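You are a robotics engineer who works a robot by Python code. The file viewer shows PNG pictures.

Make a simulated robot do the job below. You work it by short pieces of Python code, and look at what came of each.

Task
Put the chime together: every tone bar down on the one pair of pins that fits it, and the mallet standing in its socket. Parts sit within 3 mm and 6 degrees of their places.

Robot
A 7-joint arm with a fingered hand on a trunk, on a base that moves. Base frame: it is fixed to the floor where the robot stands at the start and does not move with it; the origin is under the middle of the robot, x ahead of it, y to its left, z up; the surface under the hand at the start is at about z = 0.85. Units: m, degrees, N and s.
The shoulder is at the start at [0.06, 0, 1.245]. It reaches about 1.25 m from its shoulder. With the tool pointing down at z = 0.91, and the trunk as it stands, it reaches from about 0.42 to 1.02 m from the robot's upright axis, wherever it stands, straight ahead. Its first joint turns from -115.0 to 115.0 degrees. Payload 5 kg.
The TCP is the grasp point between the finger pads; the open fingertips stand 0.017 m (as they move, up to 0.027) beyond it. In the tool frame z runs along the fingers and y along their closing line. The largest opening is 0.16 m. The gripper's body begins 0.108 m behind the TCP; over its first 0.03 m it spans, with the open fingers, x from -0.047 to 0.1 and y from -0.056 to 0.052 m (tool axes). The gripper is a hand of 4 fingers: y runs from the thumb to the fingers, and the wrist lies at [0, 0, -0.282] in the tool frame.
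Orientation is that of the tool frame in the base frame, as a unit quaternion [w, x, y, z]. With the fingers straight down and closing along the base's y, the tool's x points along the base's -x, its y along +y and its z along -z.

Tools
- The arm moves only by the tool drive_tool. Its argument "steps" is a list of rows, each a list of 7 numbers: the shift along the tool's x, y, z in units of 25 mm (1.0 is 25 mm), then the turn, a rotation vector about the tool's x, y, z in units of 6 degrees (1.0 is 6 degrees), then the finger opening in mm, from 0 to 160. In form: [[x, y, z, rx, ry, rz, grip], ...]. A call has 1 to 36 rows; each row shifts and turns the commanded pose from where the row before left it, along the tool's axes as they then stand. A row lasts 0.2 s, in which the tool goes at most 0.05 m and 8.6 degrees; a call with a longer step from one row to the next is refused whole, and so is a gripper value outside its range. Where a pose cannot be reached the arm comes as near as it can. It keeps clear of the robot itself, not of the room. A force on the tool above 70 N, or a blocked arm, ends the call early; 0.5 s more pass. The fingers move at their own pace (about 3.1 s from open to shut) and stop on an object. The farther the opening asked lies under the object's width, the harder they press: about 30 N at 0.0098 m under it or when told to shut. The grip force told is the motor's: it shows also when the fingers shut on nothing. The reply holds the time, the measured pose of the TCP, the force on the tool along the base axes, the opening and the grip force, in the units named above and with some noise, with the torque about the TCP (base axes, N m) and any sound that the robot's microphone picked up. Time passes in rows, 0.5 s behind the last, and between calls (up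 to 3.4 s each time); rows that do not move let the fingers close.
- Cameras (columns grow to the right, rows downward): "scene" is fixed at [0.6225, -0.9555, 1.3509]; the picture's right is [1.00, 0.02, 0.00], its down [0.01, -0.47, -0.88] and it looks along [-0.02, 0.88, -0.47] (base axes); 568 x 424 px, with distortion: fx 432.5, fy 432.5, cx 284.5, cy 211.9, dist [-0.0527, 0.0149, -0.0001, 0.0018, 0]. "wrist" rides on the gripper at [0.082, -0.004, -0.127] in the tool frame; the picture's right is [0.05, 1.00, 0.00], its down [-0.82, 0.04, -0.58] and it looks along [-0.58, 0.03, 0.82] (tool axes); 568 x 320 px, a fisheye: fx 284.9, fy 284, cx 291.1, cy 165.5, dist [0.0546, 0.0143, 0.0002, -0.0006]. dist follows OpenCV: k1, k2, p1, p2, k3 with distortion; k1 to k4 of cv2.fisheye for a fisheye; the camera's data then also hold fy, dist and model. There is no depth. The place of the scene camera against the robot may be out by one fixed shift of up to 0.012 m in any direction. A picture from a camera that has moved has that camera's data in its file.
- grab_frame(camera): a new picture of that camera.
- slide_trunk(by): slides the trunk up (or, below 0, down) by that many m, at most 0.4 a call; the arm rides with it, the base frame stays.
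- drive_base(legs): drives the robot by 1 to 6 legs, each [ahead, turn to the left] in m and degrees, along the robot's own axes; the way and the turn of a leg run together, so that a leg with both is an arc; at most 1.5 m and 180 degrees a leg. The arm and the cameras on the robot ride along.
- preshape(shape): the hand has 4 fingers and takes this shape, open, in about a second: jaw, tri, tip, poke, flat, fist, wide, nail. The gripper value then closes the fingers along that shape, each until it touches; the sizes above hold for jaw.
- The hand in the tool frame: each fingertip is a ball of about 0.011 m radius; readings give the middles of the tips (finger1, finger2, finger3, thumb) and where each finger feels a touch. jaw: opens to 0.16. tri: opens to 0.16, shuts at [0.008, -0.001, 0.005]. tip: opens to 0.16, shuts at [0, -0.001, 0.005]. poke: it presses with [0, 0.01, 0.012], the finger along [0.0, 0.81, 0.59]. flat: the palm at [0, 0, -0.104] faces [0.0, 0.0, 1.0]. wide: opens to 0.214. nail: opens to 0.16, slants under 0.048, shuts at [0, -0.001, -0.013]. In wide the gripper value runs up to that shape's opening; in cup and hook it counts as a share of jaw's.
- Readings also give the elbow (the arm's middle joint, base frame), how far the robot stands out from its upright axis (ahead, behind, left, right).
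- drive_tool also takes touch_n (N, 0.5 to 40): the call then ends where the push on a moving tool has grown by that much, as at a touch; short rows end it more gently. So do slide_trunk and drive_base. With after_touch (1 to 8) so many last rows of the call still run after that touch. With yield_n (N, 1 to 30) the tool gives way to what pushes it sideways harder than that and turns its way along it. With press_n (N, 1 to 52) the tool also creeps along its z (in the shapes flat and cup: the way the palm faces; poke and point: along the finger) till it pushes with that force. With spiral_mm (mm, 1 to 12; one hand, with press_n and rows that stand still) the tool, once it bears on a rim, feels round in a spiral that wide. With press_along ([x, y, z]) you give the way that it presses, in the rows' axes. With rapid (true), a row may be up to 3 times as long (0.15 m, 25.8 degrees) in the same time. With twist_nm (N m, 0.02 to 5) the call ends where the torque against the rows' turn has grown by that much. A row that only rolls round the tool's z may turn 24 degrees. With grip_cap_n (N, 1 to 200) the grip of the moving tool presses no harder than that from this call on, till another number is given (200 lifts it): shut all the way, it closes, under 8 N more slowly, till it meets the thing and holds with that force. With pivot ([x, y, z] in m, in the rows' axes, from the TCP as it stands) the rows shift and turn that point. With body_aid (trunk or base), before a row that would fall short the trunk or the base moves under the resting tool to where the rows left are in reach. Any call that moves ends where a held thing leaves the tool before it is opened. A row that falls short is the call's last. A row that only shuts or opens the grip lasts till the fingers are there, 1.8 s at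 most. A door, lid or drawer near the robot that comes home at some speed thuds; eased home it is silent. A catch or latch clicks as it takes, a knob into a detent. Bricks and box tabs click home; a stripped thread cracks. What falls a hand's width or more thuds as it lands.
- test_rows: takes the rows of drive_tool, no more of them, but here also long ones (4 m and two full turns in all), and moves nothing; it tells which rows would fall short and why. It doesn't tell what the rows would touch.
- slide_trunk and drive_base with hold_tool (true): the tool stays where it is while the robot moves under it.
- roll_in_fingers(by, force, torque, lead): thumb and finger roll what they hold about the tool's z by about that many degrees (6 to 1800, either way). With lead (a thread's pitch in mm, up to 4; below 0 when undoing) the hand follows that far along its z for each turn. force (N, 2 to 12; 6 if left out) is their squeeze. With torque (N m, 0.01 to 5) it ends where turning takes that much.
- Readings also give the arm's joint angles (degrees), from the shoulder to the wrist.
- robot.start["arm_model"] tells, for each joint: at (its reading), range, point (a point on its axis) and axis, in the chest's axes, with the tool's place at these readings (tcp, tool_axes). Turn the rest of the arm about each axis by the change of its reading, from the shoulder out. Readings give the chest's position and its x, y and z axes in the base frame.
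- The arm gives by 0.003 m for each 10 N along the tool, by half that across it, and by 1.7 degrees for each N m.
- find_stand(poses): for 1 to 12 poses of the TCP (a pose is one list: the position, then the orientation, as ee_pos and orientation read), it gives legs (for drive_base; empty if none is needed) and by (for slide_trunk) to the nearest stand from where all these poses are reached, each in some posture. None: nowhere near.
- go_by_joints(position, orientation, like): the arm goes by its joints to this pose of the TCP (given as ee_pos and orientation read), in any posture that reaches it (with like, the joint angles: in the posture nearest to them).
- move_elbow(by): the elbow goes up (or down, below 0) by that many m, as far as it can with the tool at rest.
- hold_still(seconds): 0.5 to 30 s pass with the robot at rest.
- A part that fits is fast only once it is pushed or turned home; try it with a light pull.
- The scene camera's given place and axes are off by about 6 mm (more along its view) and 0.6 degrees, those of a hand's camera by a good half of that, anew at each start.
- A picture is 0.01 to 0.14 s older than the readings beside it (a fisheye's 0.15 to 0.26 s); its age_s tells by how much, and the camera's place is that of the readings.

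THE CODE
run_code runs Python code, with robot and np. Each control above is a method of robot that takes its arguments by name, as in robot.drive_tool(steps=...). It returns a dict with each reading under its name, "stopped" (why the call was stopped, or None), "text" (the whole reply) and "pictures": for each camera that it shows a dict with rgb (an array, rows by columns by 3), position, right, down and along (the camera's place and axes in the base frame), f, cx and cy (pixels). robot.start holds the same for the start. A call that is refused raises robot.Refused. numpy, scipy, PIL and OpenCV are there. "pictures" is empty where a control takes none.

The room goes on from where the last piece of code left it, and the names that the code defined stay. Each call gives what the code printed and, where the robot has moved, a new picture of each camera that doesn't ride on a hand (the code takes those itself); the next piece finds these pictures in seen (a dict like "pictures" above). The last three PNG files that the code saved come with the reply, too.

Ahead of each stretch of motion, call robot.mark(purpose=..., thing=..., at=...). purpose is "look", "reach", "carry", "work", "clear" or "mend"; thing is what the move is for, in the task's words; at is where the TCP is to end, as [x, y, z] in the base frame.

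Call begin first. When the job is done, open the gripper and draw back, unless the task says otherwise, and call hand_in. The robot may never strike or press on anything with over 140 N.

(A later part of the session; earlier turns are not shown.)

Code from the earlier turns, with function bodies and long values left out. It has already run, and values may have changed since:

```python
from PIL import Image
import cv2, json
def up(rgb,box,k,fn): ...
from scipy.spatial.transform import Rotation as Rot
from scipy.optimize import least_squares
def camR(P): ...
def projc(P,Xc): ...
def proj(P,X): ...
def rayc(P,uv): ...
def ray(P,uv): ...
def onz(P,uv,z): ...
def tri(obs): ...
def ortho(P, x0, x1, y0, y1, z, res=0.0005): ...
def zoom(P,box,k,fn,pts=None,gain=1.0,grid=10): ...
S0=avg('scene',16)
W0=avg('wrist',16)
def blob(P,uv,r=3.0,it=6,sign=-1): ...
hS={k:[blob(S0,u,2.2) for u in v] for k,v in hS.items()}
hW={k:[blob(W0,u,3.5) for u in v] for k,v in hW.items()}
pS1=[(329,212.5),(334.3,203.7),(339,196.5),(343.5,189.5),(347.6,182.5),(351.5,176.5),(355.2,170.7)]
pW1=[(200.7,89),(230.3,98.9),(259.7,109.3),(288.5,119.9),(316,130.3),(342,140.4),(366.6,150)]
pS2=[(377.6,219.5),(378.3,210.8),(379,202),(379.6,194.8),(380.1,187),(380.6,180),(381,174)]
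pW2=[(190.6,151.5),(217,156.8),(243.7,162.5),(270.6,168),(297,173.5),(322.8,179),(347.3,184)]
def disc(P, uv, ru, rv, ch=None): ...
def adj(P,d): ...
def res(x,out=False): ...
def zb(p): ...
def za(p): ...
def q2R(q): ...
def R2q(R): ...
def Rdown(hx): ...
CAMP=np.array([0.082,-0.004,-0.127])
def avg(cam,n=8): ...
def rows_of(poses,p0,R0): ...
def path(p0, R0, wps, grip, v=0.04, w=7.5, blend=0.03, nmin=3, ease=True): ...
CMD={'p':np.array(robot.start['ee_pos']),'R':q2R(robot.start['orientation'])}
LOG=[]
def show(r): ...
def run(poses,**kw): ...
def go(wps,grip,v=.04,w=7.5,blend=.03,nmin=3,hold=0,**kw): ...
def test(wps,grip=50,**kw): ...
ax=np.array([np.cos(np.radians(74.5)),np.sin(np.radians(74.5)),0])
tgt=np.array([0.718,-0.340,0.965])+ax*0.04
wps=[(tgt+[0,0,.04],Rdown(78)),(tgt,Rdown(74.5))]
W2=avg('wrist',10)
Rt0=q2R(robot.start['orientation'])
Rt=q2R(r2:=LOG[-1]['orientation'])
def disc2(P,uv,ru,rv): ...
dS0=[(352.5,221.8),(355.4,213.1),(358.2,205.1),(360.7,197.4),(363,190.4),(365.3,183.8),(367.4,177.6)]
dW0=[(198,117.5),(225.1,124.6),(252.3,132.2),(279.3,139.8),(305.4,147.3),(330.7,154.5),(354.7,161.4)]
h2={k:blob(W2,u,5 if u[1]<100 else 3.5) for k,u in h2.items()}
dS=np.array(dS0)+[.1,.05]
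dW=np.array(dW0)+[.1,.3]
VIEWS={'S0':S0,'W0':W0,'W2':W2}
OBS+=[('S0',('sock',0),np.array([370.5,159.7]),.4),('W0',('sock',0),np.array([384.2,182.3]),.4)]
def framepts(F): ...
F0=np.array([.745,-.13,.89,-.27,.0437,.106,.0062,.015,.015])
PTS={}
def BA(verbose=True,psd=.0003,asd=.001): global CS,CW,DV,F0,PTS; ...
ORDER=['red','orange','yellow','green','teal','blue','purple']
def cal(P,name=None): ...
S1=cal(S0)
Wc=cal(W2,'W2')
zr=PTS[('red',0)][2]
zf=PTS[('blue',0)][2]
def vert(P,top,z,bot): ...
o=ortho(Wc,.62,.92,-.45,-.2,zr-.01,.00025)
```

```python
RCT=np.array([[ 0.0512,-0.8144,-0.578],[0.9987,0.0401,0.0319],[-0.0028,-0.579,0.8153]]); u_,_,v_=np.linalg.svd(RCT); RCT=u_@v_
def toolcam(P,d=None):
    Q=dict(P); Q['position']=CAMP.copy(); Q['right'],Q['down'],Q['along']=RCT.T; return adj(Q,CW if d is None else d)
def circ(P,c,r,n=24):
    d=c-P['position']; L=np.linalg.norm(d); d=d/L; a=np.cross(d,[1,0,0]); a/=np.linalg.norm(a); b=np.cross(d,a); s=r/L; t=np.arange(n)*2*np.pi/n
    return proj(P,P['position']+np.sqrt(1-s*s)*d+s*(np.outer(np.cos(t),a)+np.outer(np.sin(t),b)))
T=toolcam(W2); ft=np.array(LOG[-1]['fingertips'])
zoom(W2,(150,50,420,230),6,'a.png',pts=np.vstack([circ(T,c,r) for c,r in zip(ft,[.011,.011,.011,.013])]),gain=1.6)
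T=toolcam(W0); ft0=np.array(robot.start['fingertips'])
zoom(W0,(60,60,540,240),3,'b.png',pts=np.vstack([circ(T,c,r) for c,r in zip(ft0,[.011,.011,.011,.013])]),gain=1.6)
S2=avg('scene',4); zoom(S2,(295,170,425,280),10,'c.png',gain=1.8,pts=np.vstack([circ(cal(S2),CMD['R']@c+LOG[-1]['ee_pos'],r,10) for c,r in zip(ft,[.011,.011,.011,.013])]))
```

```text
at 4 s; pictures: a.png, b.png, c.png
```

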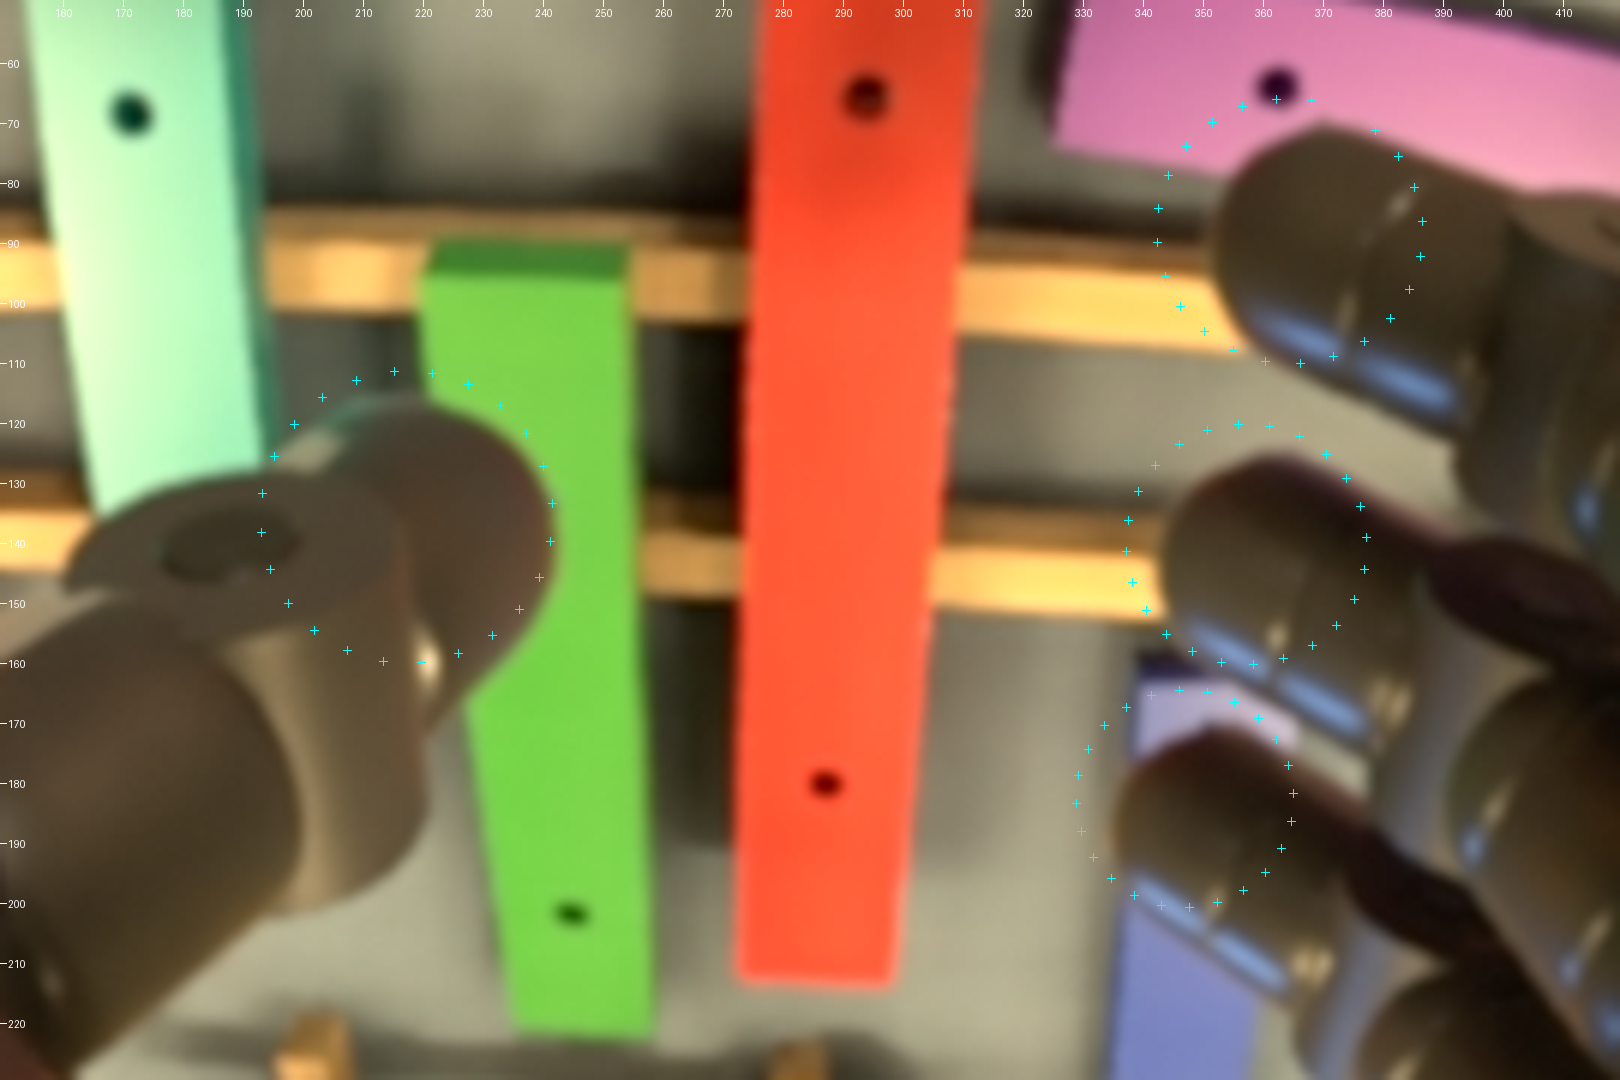

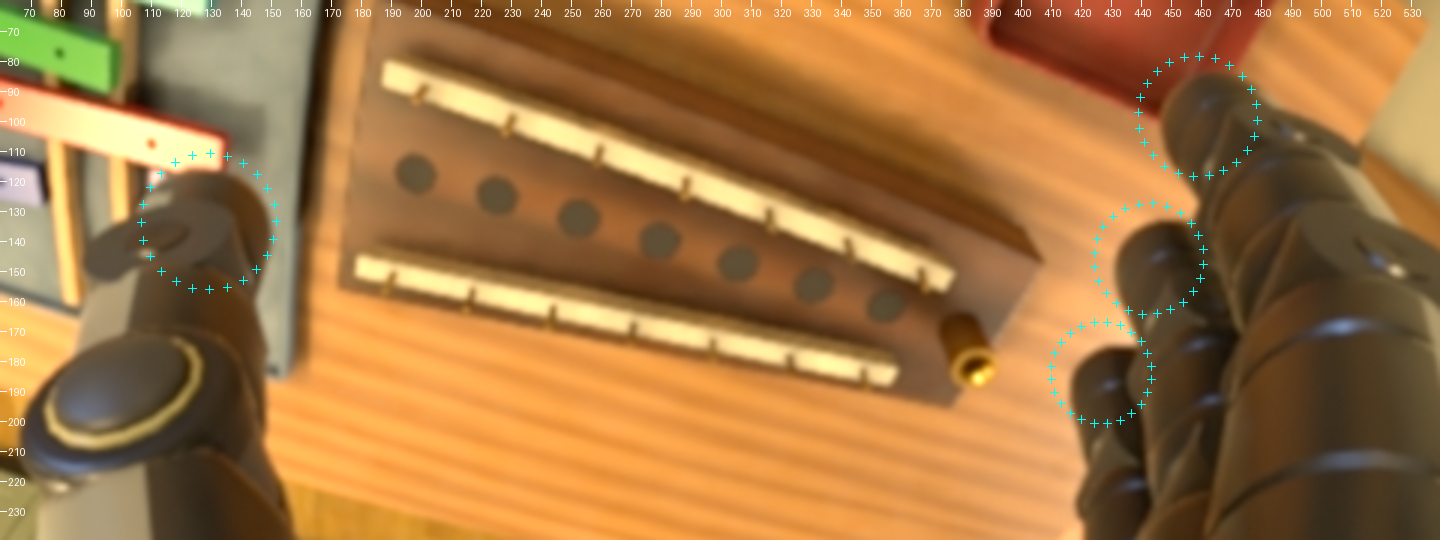

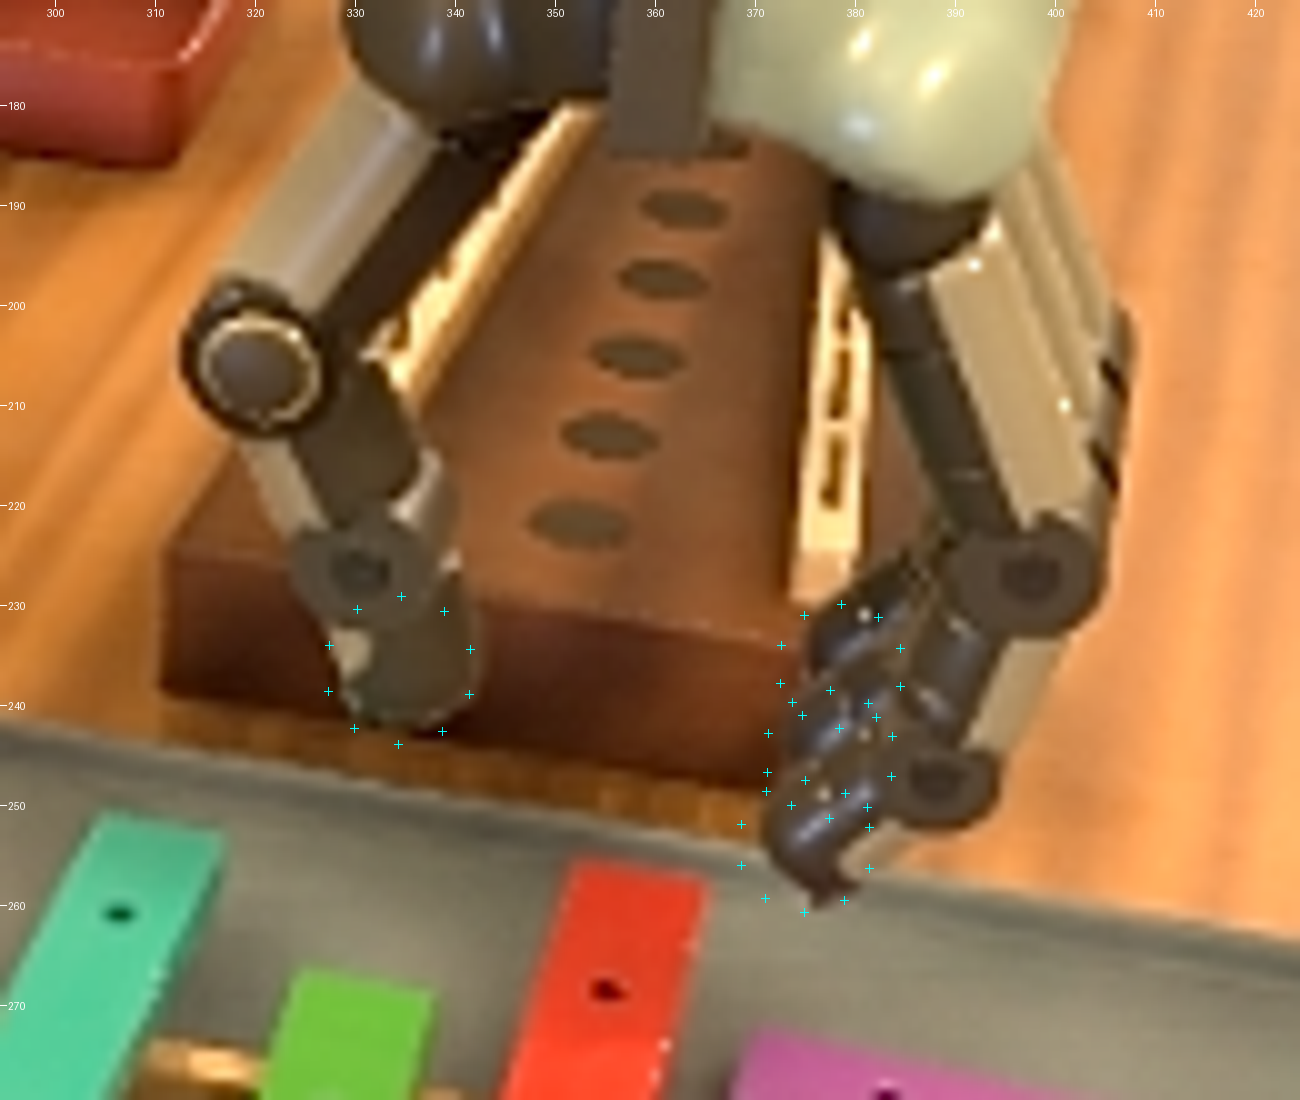

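```python
def toolpose(P):
    R=camR(P)@RCT.T; return P['position']-R@CAMP,R
def sync(P=None):
    if P is None: P=robot.grab_frame(camera='wrist')['pictures']['wrist']
    CMD['p'],CMD['R']=toolpose(P); return CMD['p'],CMD['R']
print(toolpose(W2),toolpose(W0))
def tilt(R,rx=0,ry=0): return R@Rot.from_rotvec(np.radians([rx,ry,0])).as_matrix()
h0,h1=PTS[('red',0)],PTS[('red',1)]; c=(h0+h1)/2; ax=(h1-h0)/np.linalg.norm(h1-h0); hd=np.degrees(np.arctan2(ax[1],ax[0]))
Rg=tilt(Rdown(hd),-2,-3)
g=c+ax*.0485; g[2]=c[2]+.006
print(hd,g,[(Rg@np.array(t)+g-c).round(4) for t in [(.03,.028,.006),(0,.028,.006),(-.03,.028,.006),(0,-.03,.004)]])
sync(W2)
robot.mark(purpose='reach',thing='red tone bar',at=[float(v) for v in g])
r=go([(g+[0,0,.04],Rg),(g+[0,0,.017],Rg)],35,v=.025,blend=.015)
W3=avg('wrist',6); print(toolpose(W3),CMD)
zoom(W3,(0,0,568,320),3,'a.png',grid=20,gain=1.3,pts=proj(cal(W3),[h0,h1]))
```

```text
(array([ 0.7284, -0.3015,  0.9634]), array([[ 0.2698,  0.9629, -0.0006],
       [ 0.9629, -0.2698,  0.0059],
       [ 0.0055, -0.0022, -1.    ]])) (array([0.6383, 0.0055, 1.1415]), array([[-1.    ,  0.0007, -0.0013],
       [ 0.0007,  1.    , -0.0022],
       [ 0.0013, -0.0022, -1.    ]]))
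74.48478806801435 [ 0.7335 -0.2864  0.8925] [array([ 0.0481,  0.0678, -0.0006]), array([0.0401, 0.0389, 0.001 ]), array([0.032 , 0.0101, 0.0026]), array([-0.0158,  0.0545,  0.001 ])]
{'stopped': None, 'time_s': 5.4, 'ee_pos': [0.7343, -0.2859, 0.9093], 'orientation': [0.03, 0.795, 0.606, -0.011], 'contact_force': [-0.5, 0.0, 0.7], 'moment': [0.01, 0.0, -0.02], 'finger_gap': 0.0342, 'gripper_force': 0.0, 'joint angles': [17.2, 50.1, -6.7, 93.1, 3.9, 34.8, -9.2]}
   ['fingertips: [[0.0304, 0.0283, 0.0059], [0.0, 0.0274, 0.006], [-0.0299, 0.0282, 0.0064], [0.0005, -0.0294, 0.0038]]', "joints allow a turn about the tool's z of: [220.0, -210.0]"]
   err mm [ 0.8  0.5 -0.2] deg [-0.08  0.05  0.15]
(array([ 0.7355, -0.2862,  0.9102]), array([[ 0.2643,  0.9643,  0.0144],
       [ 0.963 , -0.2631, -0.0581],
       [-0.0522,  0.0292, -0.9982]])) {'p': array([ 0.7335, -0.2864,  0.9095]), 'R': array([[ 0.268 ,  0.9632,  0.0196],
       [ 0.962 , -0.2665, -0.0597],
       [-0.0523,  0.0349, -0.998 ]])}
at 5 s; pictures: scene, a.png
```

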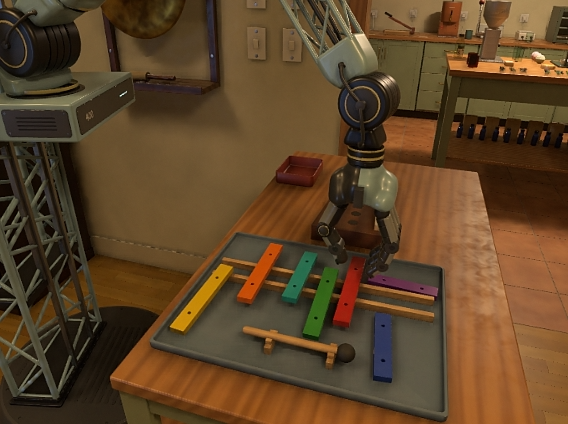

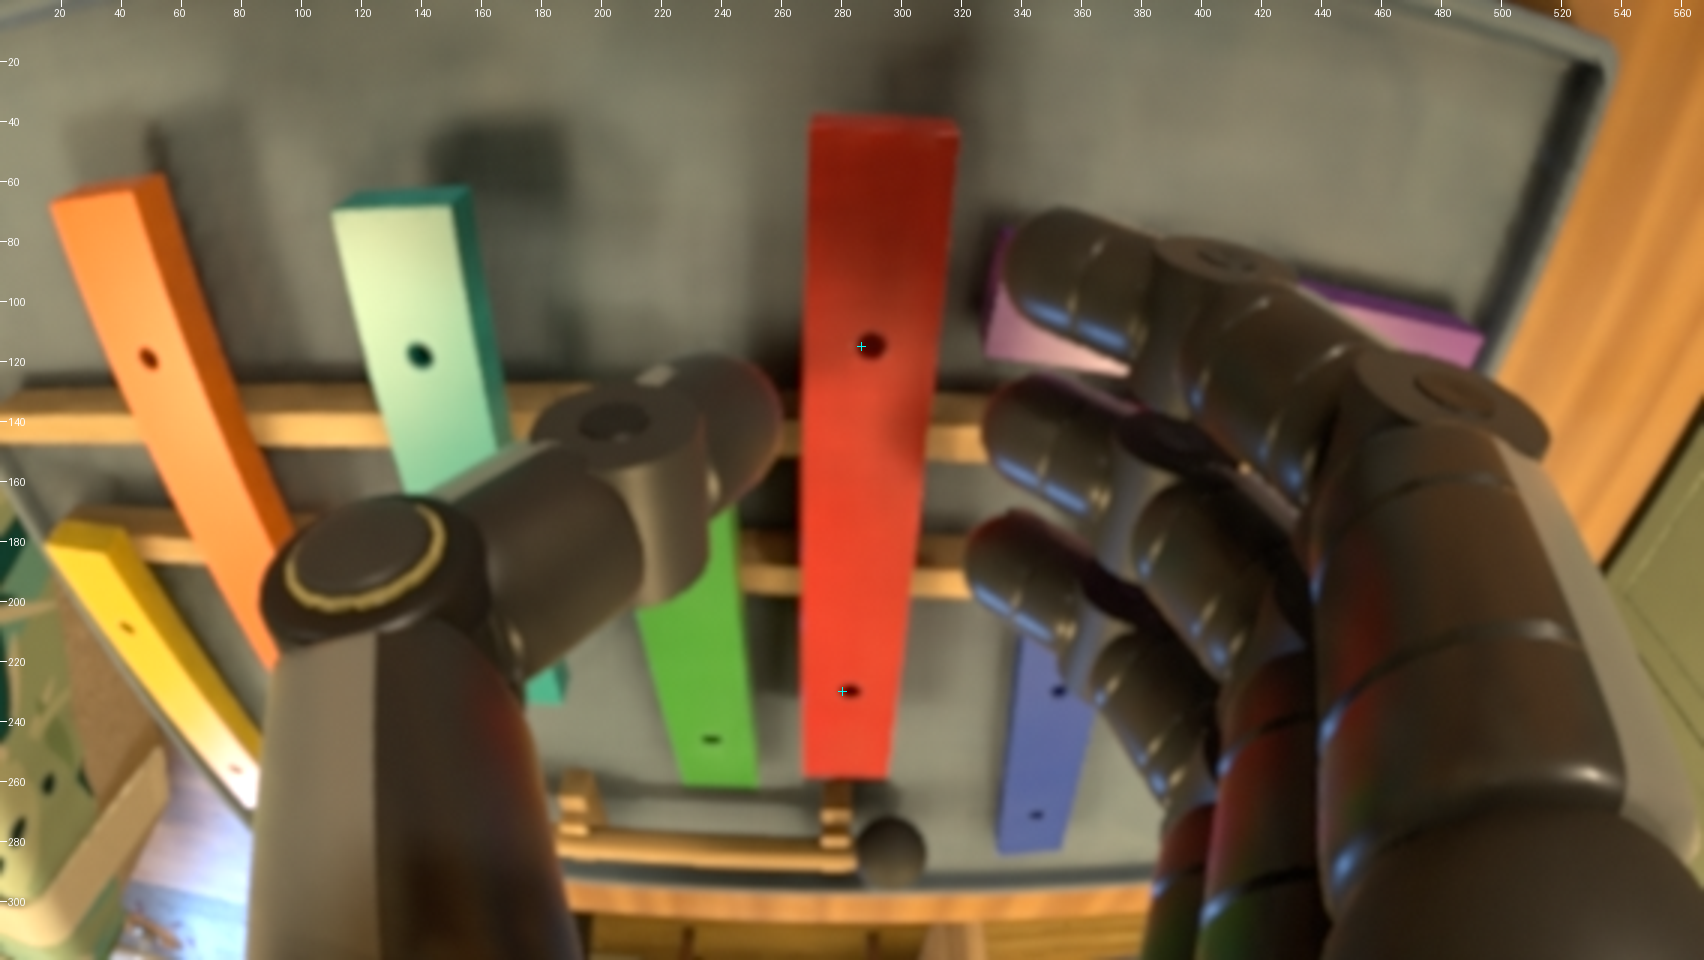

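```python
print(LOG[-1]['pictures'].keys())
def line(d,step,grip,R=None):
    n=int(np.ceil(np.linalg.norm(d)/step-1e-9)); return [(CMD['p']+np.array(d)*(i+1)/n,CMD['R'] if R is None else R,grip) for i in range(n)]
ps=line([0,0,-.012],.004,35); p_=ps[-1][0]; ps+=[(p_-[0,0,.0015*(i+1)],CMD['R'],35) for i in range(8)]
r=run(ps,touch_n=2.5)
W4=avg('wrist',6); print(toolpose(W4)); print(r['text'])
zoom(W4,(150,20,420,280),4,'a.png',grid=20,gain=1.3,pts=proj(cal(W4),[h0,h1]))
S4=avg('scene',3); zoom(S4,(295,215,425,325),10,'c.png',gain=1.8)
```

```text
dict_keys([])
{'stopped': "stopped in row 11: the force on the tool changed by as much as was asked; the commanded pose now lies on the row's line, as far along as the tool got", 'time_s': 8.5, 'ee_pos': [0.7345, -0.2861, 0.8863], 'orientation': [0.03, 0.795, 0.606, -0.013], 'contact_force': [0.4, 0.5, 1.4], 'moment': [-0.03, -0.07, -0.02], 'finger_gap': 0.0349, 'gripper_force': 0.2, 'joint angles': [17.3, 52.1, -6.5, 92.9, 4.0, 33.0, -9.2]}
   ['fingertips: [[0.0304, 0.0283, 0.0059], [0.0, 0.0274, 0.006], [-0.0299, 0.0282, 0.0064], [0.0005, -0.0294, 0.0038]]', 'touch: [-, -, [-0.0239, 0.0276, 0.0183], -]', "joints allow a turn about the tool's z of: [220.0, -210.0]", "stopped in row 11: the force on the tool changed by as much as was asked; the commanded pose now lies on the row's line, as far along as the tool got"]
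   err mm [1.  0.3 0.8] deg [-0.21  0.23  0.14]
(array([ 0.7338, -0.2858,  0.8872]), array([[ 0.2631,  0.9646,  0.0173],
       [ 0.9633, -0.2617, -0.0601],
       [-0.0535,  0.0325, -0.998 ]]))
time_s: 8.5
ee_pos: [0.7345, -0.2861, 0.8863]
orientation: [0.03, 0.795, 0.606, -0.013]
contact_force: [0.4, 0.5, 1.4]
moment: [-0.03, -0.07, -0.02]
finger_gap: 0.0349
gripper_force: 0.2
shape: jaw
fingertips: [[0.0304, 0.0283, 0.0059], [0.0, 0.0274, 0.006], [-0.0299, 0.0282, 0.0064], [0.0005, -0.0294, 0.0038]]
touch: [-, -, [-0.0239, 0.0276, 0.0183], -]
joint angles: [17.3, 52.1, -6.5, 92.9, 4.0, 33.0, -9.2]
elbow: [0.4595, -0.1274, 1.5173]
joints allow a turn about the tool's z of: [220.0, -210.0]
trunk travel left (down, up): [-0.6, 0.39]
robot x, y, heading: [-0.0035, -0.0006, -0.3]
stands out: [0.818, 0.31, 0.35, 0.35]
chest position: [-0.0002, -0.0002, 1.2454]
chest axes: [[1.0, 0.0, -0.0001], [0.0, 1.0, 0.0], [0.0001, 0.0, 1.0]]
stopped in row 11: the force on the tool changed by as much as was asked; the commanded pose now lies on the row's line, as far along as the tool got
at 8 s; pictures: scene, a.png, c.png
```

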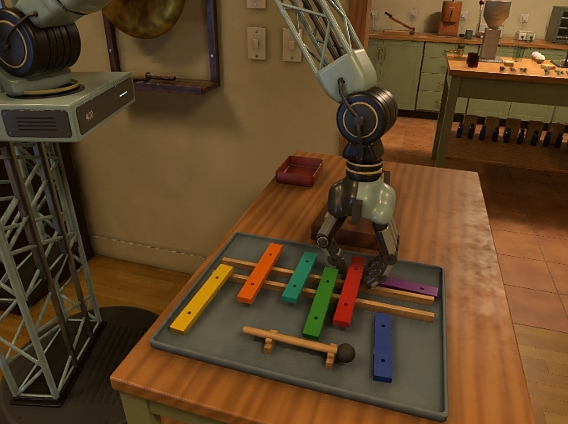

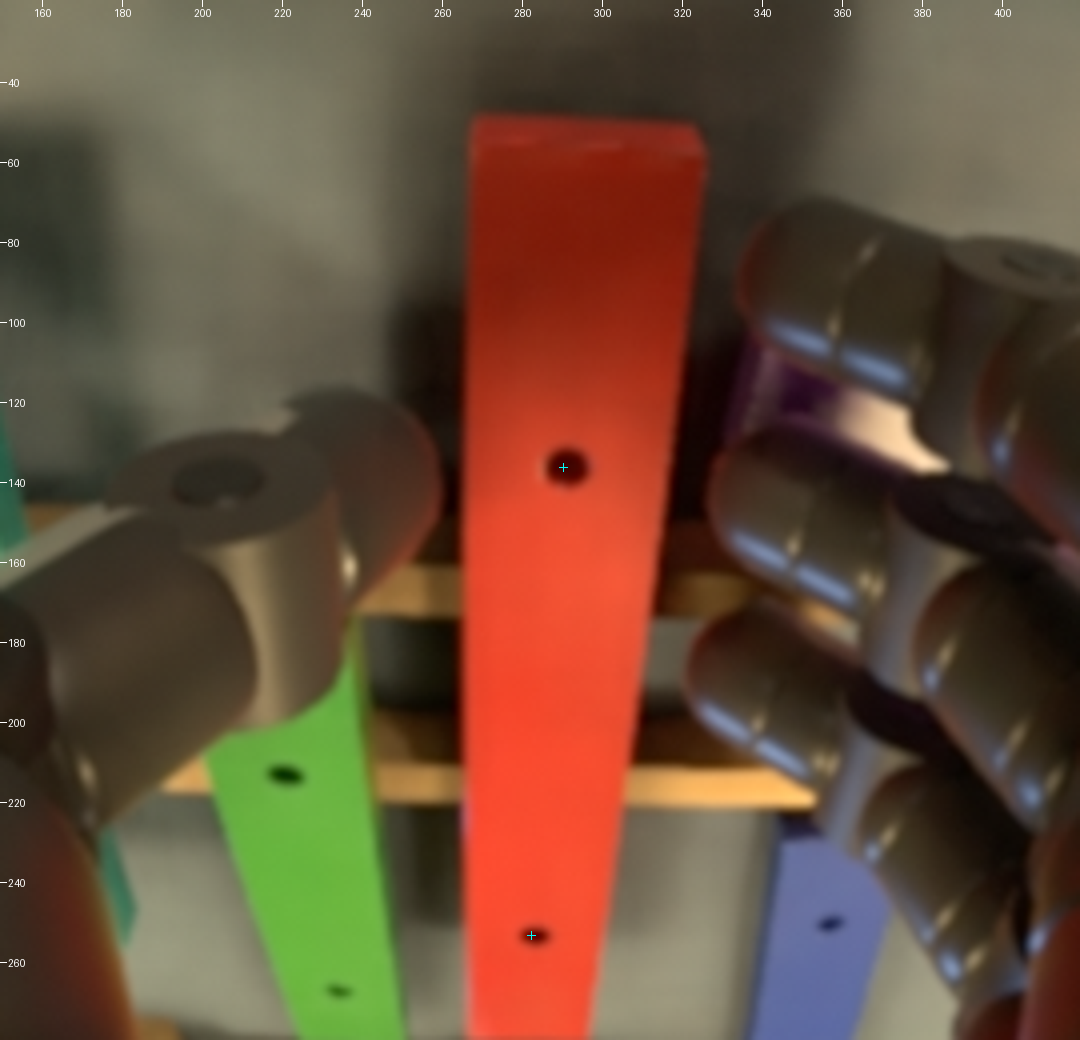

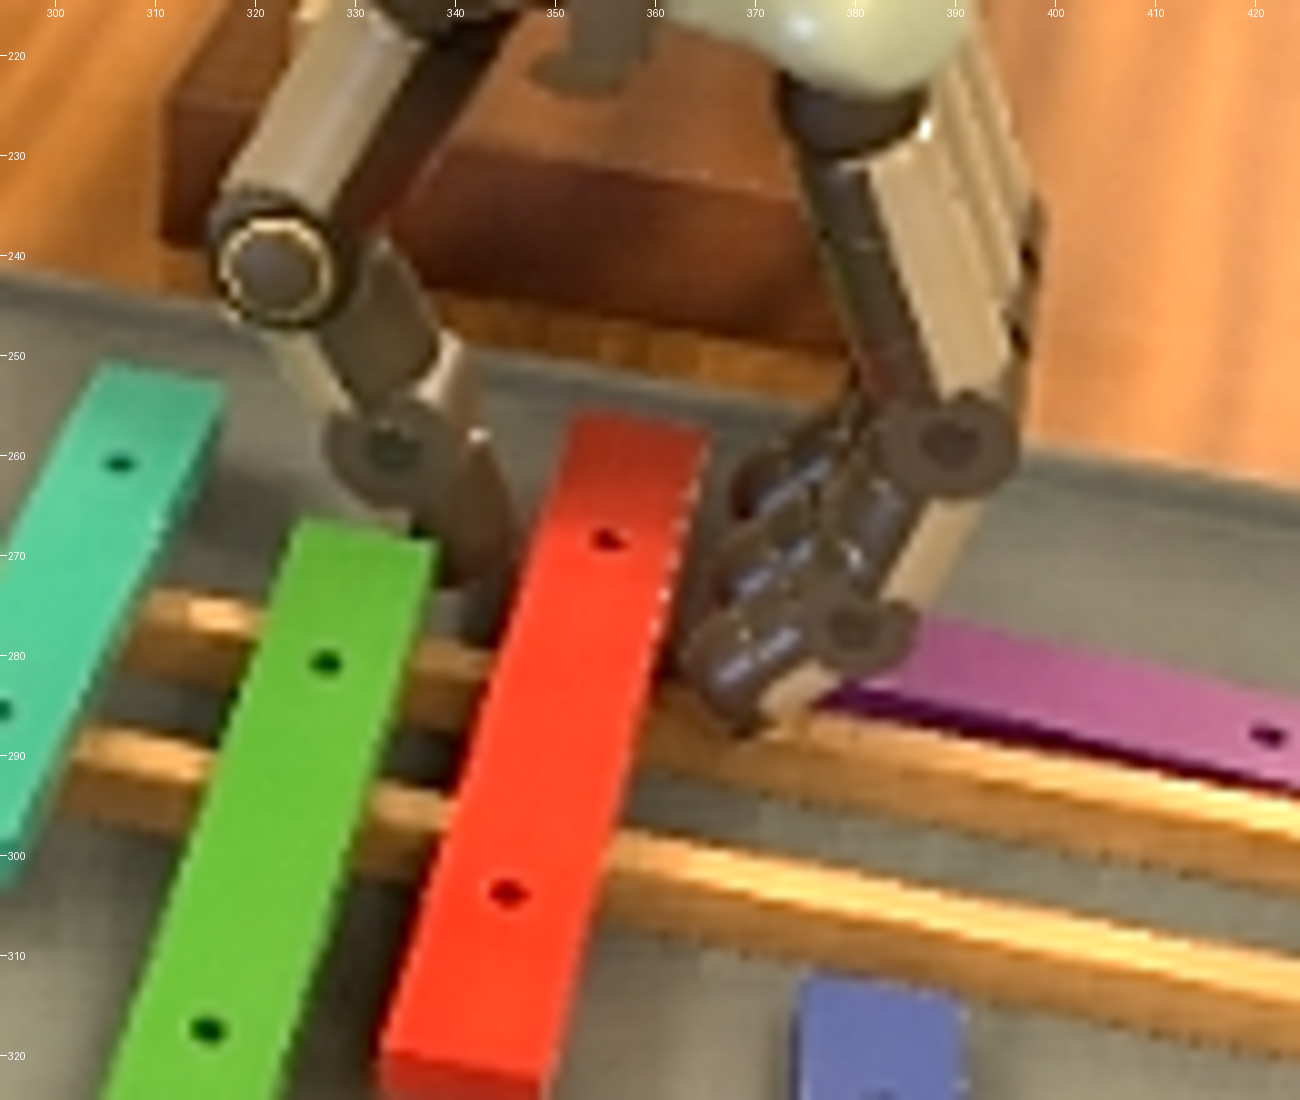

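```python
CMD['p']=np.array([0.7338,-0.2862,0.8866]); CMD['R']=Rg.copy()
r=run([(CMD['p'].copy(),Rg,14)]*3,grip_cap_n=18)
W5=avg('wrist',6)
zoom(W5,(150,20,420,280),4,'a.png',grid=20,gain=1.3,pts=proj(cal(W4),[h0,h1]))
S4=avg('scene',3); zoom(S4,(295,215,425,335),9,'c.png',gain=1.8)
```

```text
{'stopped': None, 'time_s': 9.8, 'ee_pos': [0.7346, -0.2861, 0.8861], 'orientation': [0.031, 0.795, 0.606, -0.011], 'contact_force': [-0.2, -0.1, 1.7], 'moment': [-0.07, 0.0, 0.03], 'finger_gap': 0.0225, 'gripper_force': 18.4, 'joint angles': [17.3, 52.1, -6.5, 92.9, 4.0, 33.0, -9.2]}
   ['mean force: [0.42, -0.26, 1.05]', 'fingertips: [[0.0302, 0.0208, 0.0062], [-0.0006, 0.0213, 0.0058], [-0.0299, 0.0197, 0.0058], [-0.0003, -0.0232, 0.0036]]', 'touch: [[0.03, 0.0118, 0.0066], [0.0002, 0.0122, 0.0057], [-0.0285, 0.0129, 0.0092], [-0.0001, -0.0141, 0.0037]]', "joints allow a turn about the tool's z of: [220.0, -210.0]"]
   err mm [ 0.8  0.1 -0.5] deg [-0.17 -0.02  0.15]
at 10 s; pictures: scene, a.png, c.png
```

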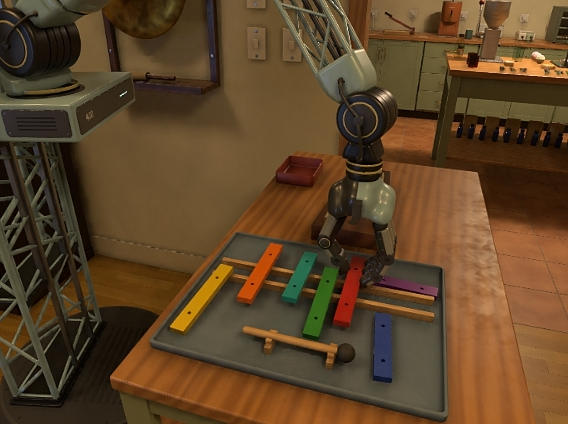

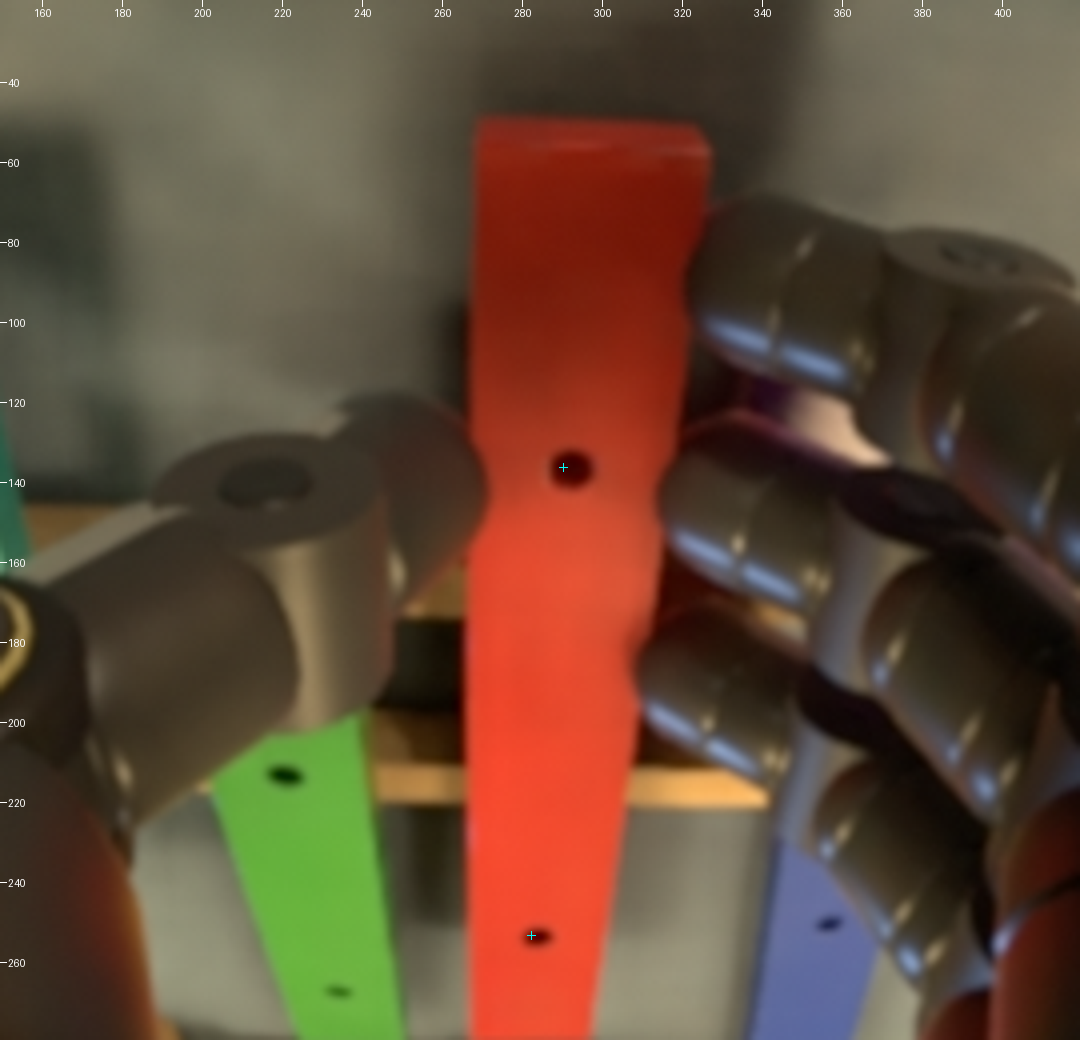

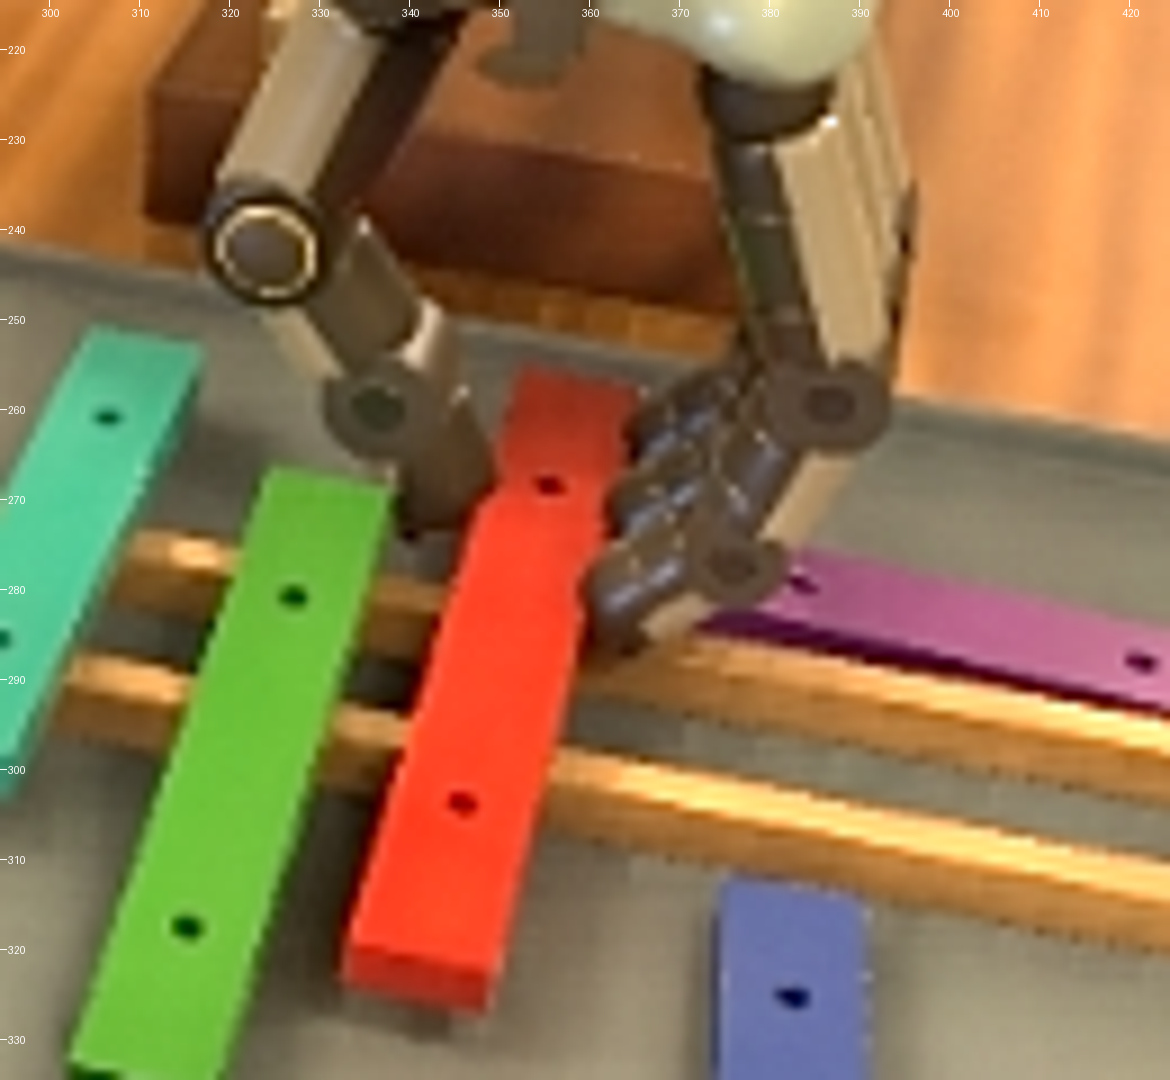

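```python
def fuse(P,r):
    p,R=toolpose(P); p=(p+np.array(r['ee_pos']))/2; R=Rot.from_matrix([R,q2R(r['orientation'])]).mean().as_matrix()
    Q=dict(P); Q['position']=p+R@CAMP; Q['right'],Q['down'],Q['along']=(R@RCT).T; return Q
VIEWS['W0']=fuse(W0,robot.start); VIEWS['W2']=fuse(W2,LOG[0]); VIEWS['W3']=fuse(W3,LOG[1]); VIEWS['W4']=fuse(W4,LOG[2])
robot.mark(purpose='carry',thing='red tone bar',at=[0.70,-0.115,0.93])
r=go([(CMD['p']+[0,0,.045],CMD['R'])],14,v=.012)
W6=avg('wrist',6)
zoom(W6,(150,20,420,300),4,'a.png',grid=20,gain=1.3,pts=proj(cal(W4),[h0,h1]))
def hole(P,uv,ru,rv):
    return disc(P,uv,ru,rv,ch=[.5,.5,.3])
for P in (W4,W5,W6): print(hole(P,(291.5,136.5),5,4.5),hole(P,(283.6,253.3),3.5,2))
```

```text
{'stopped': 'stopped in row 6: the held thing left the tool; the commanded pose is now the measured one', 'time_s': 11.3, 'ee_pos': [0.7343, -0.2861, 0.9203], 'orientation': [0.03, 0.795, 0.606, -0.012], 'contact_force': [-0.2, -0.4, 0.3], 'moment': [0.01, -0.04, 0.0], 'finger_gap': 0.0144, 'gripper_force': 0.1, 'joint angles': [17.2, 49.2, -6.7, 93.4, 3.7, 35.4, -9.1]}
   ['fingertips: [[0.0294, 0.0169, 0.0056], [0.0003, 0.0176, 0.0067], [-0.0302, 0.0167, 0.0065], [-0.0004, -0.0191, 0.0041]]', "joints allow a turn about the tool's z of: [220.0, -210.0]", 'stopped in row 6: the held thing left the tool; the commanded pose is now the measured one']
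   err mm [  0.5   0.1 -11.3] deg [-0.14  0.14  0.14]
(array([291.3486, 136.2738]), array([ 5.2513,  4.6297, -0.0245,  1.2496]), np.float64(3.0045677060030247)) (array([283.3054, 253.5116]), array([ 3.191 ,  1.9034, -0.0309,  1.308 ]), np.float64(1.4552958171176096))
(array([292.48  , 136.7387]), array([ 5.3779,  4.6831, -0.0139,  1.2535]), np.float64(2.1532006453040693)) (array([283.9479, 253.8205]), array([3.1751, 1.9863, 0.0958, 1.186 ]), np.float64(1.7947180079227794))
(array([290.9739, 132.5   ]), array([ 8.0056,  6.0314, -0.3541,  4.    ]), np.float64(2.194041800339324)) (array([287.6   , 256.3244]), array([ 5.3698,  6.4937, -0.1527,  2.2676]), np.float64(2.7698566592605385))
at 11 s; pictures: scene, a.png
```

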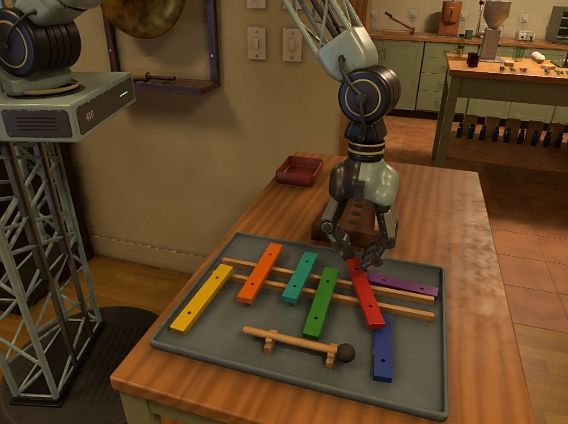

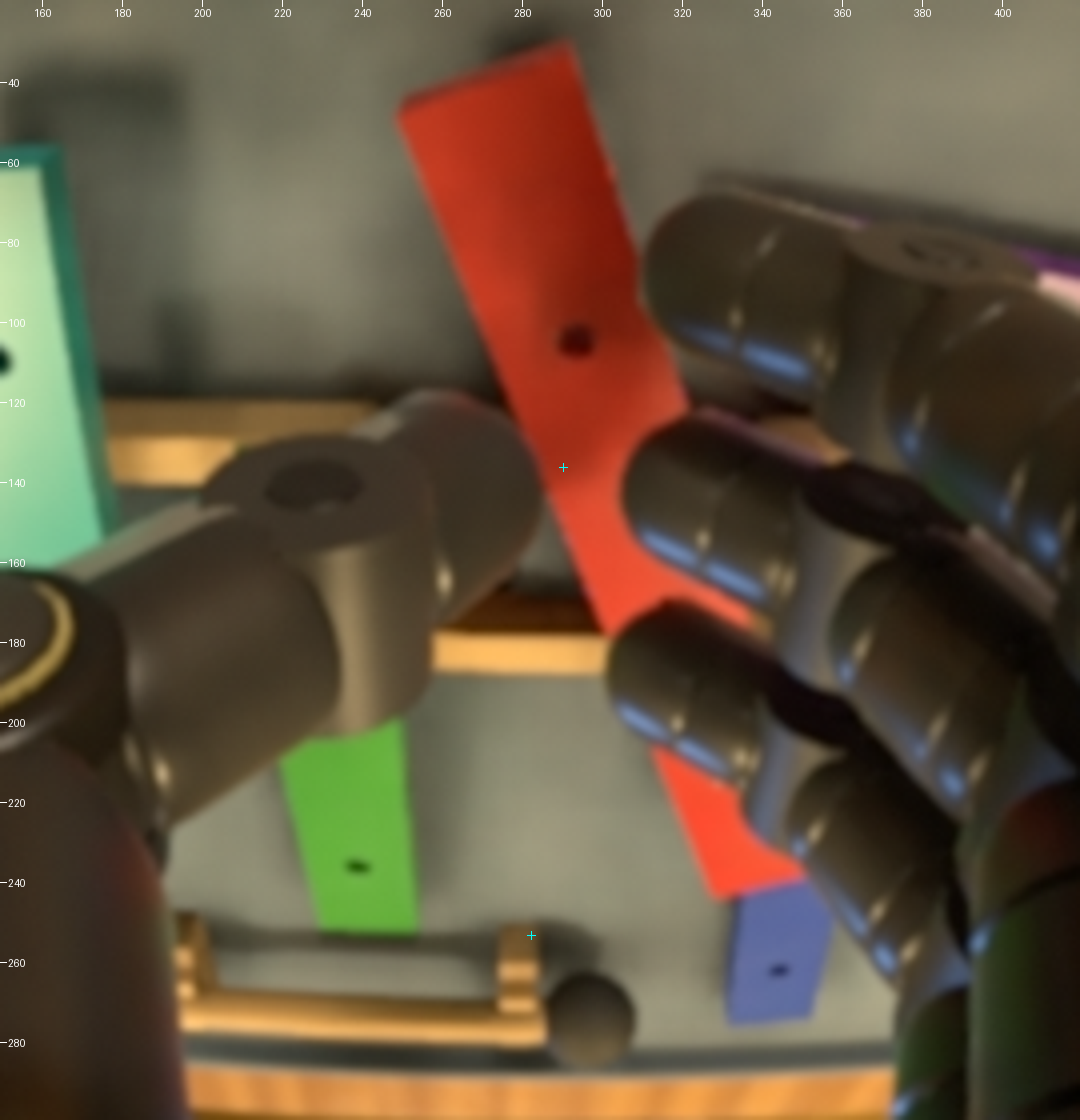

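```python
S6=avg('scene',8); VIEWS['W6']=fuse(W6,LOG[-1])
def addholes(name,keys,thr=12):
    P=VIEWS[name]; C=cal(P); n=[]
    for k in keys:
        X=PTS[k]; uv=proj(C,X)[0]
        if not(6<uv[0]<P['rgb'].shape[1]-6 and 6<uv[1]<P['rgb'].shape[0]-6): continue
        t=np.arange(12)*np.pi/6; e=proj(C,X+.003*np.c_[np.cos(t),np.sin(t),0*t]); ru,rv=np.ptp(e,axis=0)/2
        g=cv2.GaussianBlur(P['f32'].sum(2),(0,0),1.2); u0,v0=np.round(uv).astype(int); w_=g[v0-4:v0+5,u0-5:u0+6]; j=np.unravel_index(w_.argmin(),w_.shape); uv1=np.array([u0-5+j[1],v0-4+j[0]],float)
        try: c,sh,er=hole(P,uv1,ru,rv)
        except Exception as ex: continue
        n.append((k,c,uv,sh,er)); print(name,k,c.round(2),(c-uv).round(1),sh.round(1),round(er,1))
    return n
n3=addholes('W3',[('orange',1),('teal',1),('red',0),('red',1),('green',0),('yellow',0),('yellow',1),('blue',0),('blue',1)])
n4=addholes('W4',[('orange',1),('teal',1),('red',0),('red',1),('green',0),('green',1),('yellow',1),('blue',0),('blue',1)])
n6=addholes('W6',[('orange',1),('teal',1),('green',0),('yellow',1),('blue',0)])
zoom(S6,(290,245,450,395),8,'b.png',gain=1.3,pts=[hS[k][i] for k in hS for i in (0,1)])
```

```text
W3 ('orange', 1) [ 49.21 119.17] [ 1.5 -0.4] [ 2.7  3.1 -0.4  1.2] 2.5
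W3 ('teal', 1) [139.64 118.16] [ 2.  -0.5] [ 4.   3.8 -0.2  1.3] 3.1
W3 ('red', 0) [283.   229.92] [ 1.9 -0.5] [ 3.   2.  -0.   1.2] 1.4
W3 ('red', 1) [290.09 114.76] [ 2.6 -0.8] [4.7 4.3 0.  1.2] 1.3
W3 ('green', 0) [236.68 246.07] [ 1.5 -0.5] [ 2.9  1.4 -0.1  1. ] 2.3
W3 ('yellow', 0) [ 71.35 259.92] [-5.7  3.8] [ 2.6  2.9 -0.9  1.1] 5.2
W3 ('yellow', 1) [ 41.94 208.85] [ 1.4 -0. ] [ 1.9  1.5 -0.6  1. ] 1.9
W3 ('blue', 0) [345.1  271.23] [ 1.4 -0.6] [2.  1.2 0.1 1. ] 1.2
W3 ('blue', 1) [352.65 229.95] [ 1.5 -0.8] [2.1 1.6 0.3 1.4] 3.5
W4 ('orange', 1) [ 28.68 138.2 ] [0.8 0.4] [ 2.8  3.1 -0.5  1.2] 2.5
W4 ('teal', 1) [123.92 139.12] [1.2 0.1] [ 4.4  4.  -0.3  1.3] 3.1
W4 ('red', 0) [283.32 253.51] [ 1.2 -0.1] [ 3.2  1.9 -0.   1.3] 1.4
W4 ('red', 1) [291.36 136.29] [ 1.6 -0.5] [ 5.2  4.6 -0.   1.2] 3.1
W4 ('green', 0) [234.27 267.37] [1.  0.1] [ 2.6  1.3 -0.2  1.1] 2.2
W4 ('green', 1) [220.96 213.36] [ 1.2 -0.1] [ 4.   2.2 -0.2  1.2] 2.1
W4 ('yellow', 1) [ 19. 235.] [-9.5  8.5] [ 8.1  9.1 -0.9  1.3] 2.0
W4 ('blue', 0) [348.1  289.54] [ 0.9 -0.3] [2.  1.1 0.2 1.1] 1.5
W4 ('blue', 1) [357.17 250.53] [ 0.8 -0.5] [2.6 1.6 0.3 1.2] 1.6
W6 ('orange', 1) [ 59.76 111.1 ] [ 3.1 -1. ] [ 2.8  3.  -0.4  1.2] 2.4
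W6 ('teal', 1) [148.32 109.52] [ 3.5 -1.2] [ 3.8  3.6 -0.2  1.3] 2.2
W6 ('green', 0) [238.94 236.24] [ 2.  -1.4] [ 2.7  1.4 -0.2  1.1] 2.3
W6 ('yellow', 1) [ 40.54 205.54] [-5.9  4.2] [ 2.4  3.5 -0.9  0.7] 4.2
W6 ('blue', 0) [344.35 262.18] [ 1.4 -1.6] [2.1 1.3 0.2 1.1] 1.2
at 11 s; pictures: b.png
```

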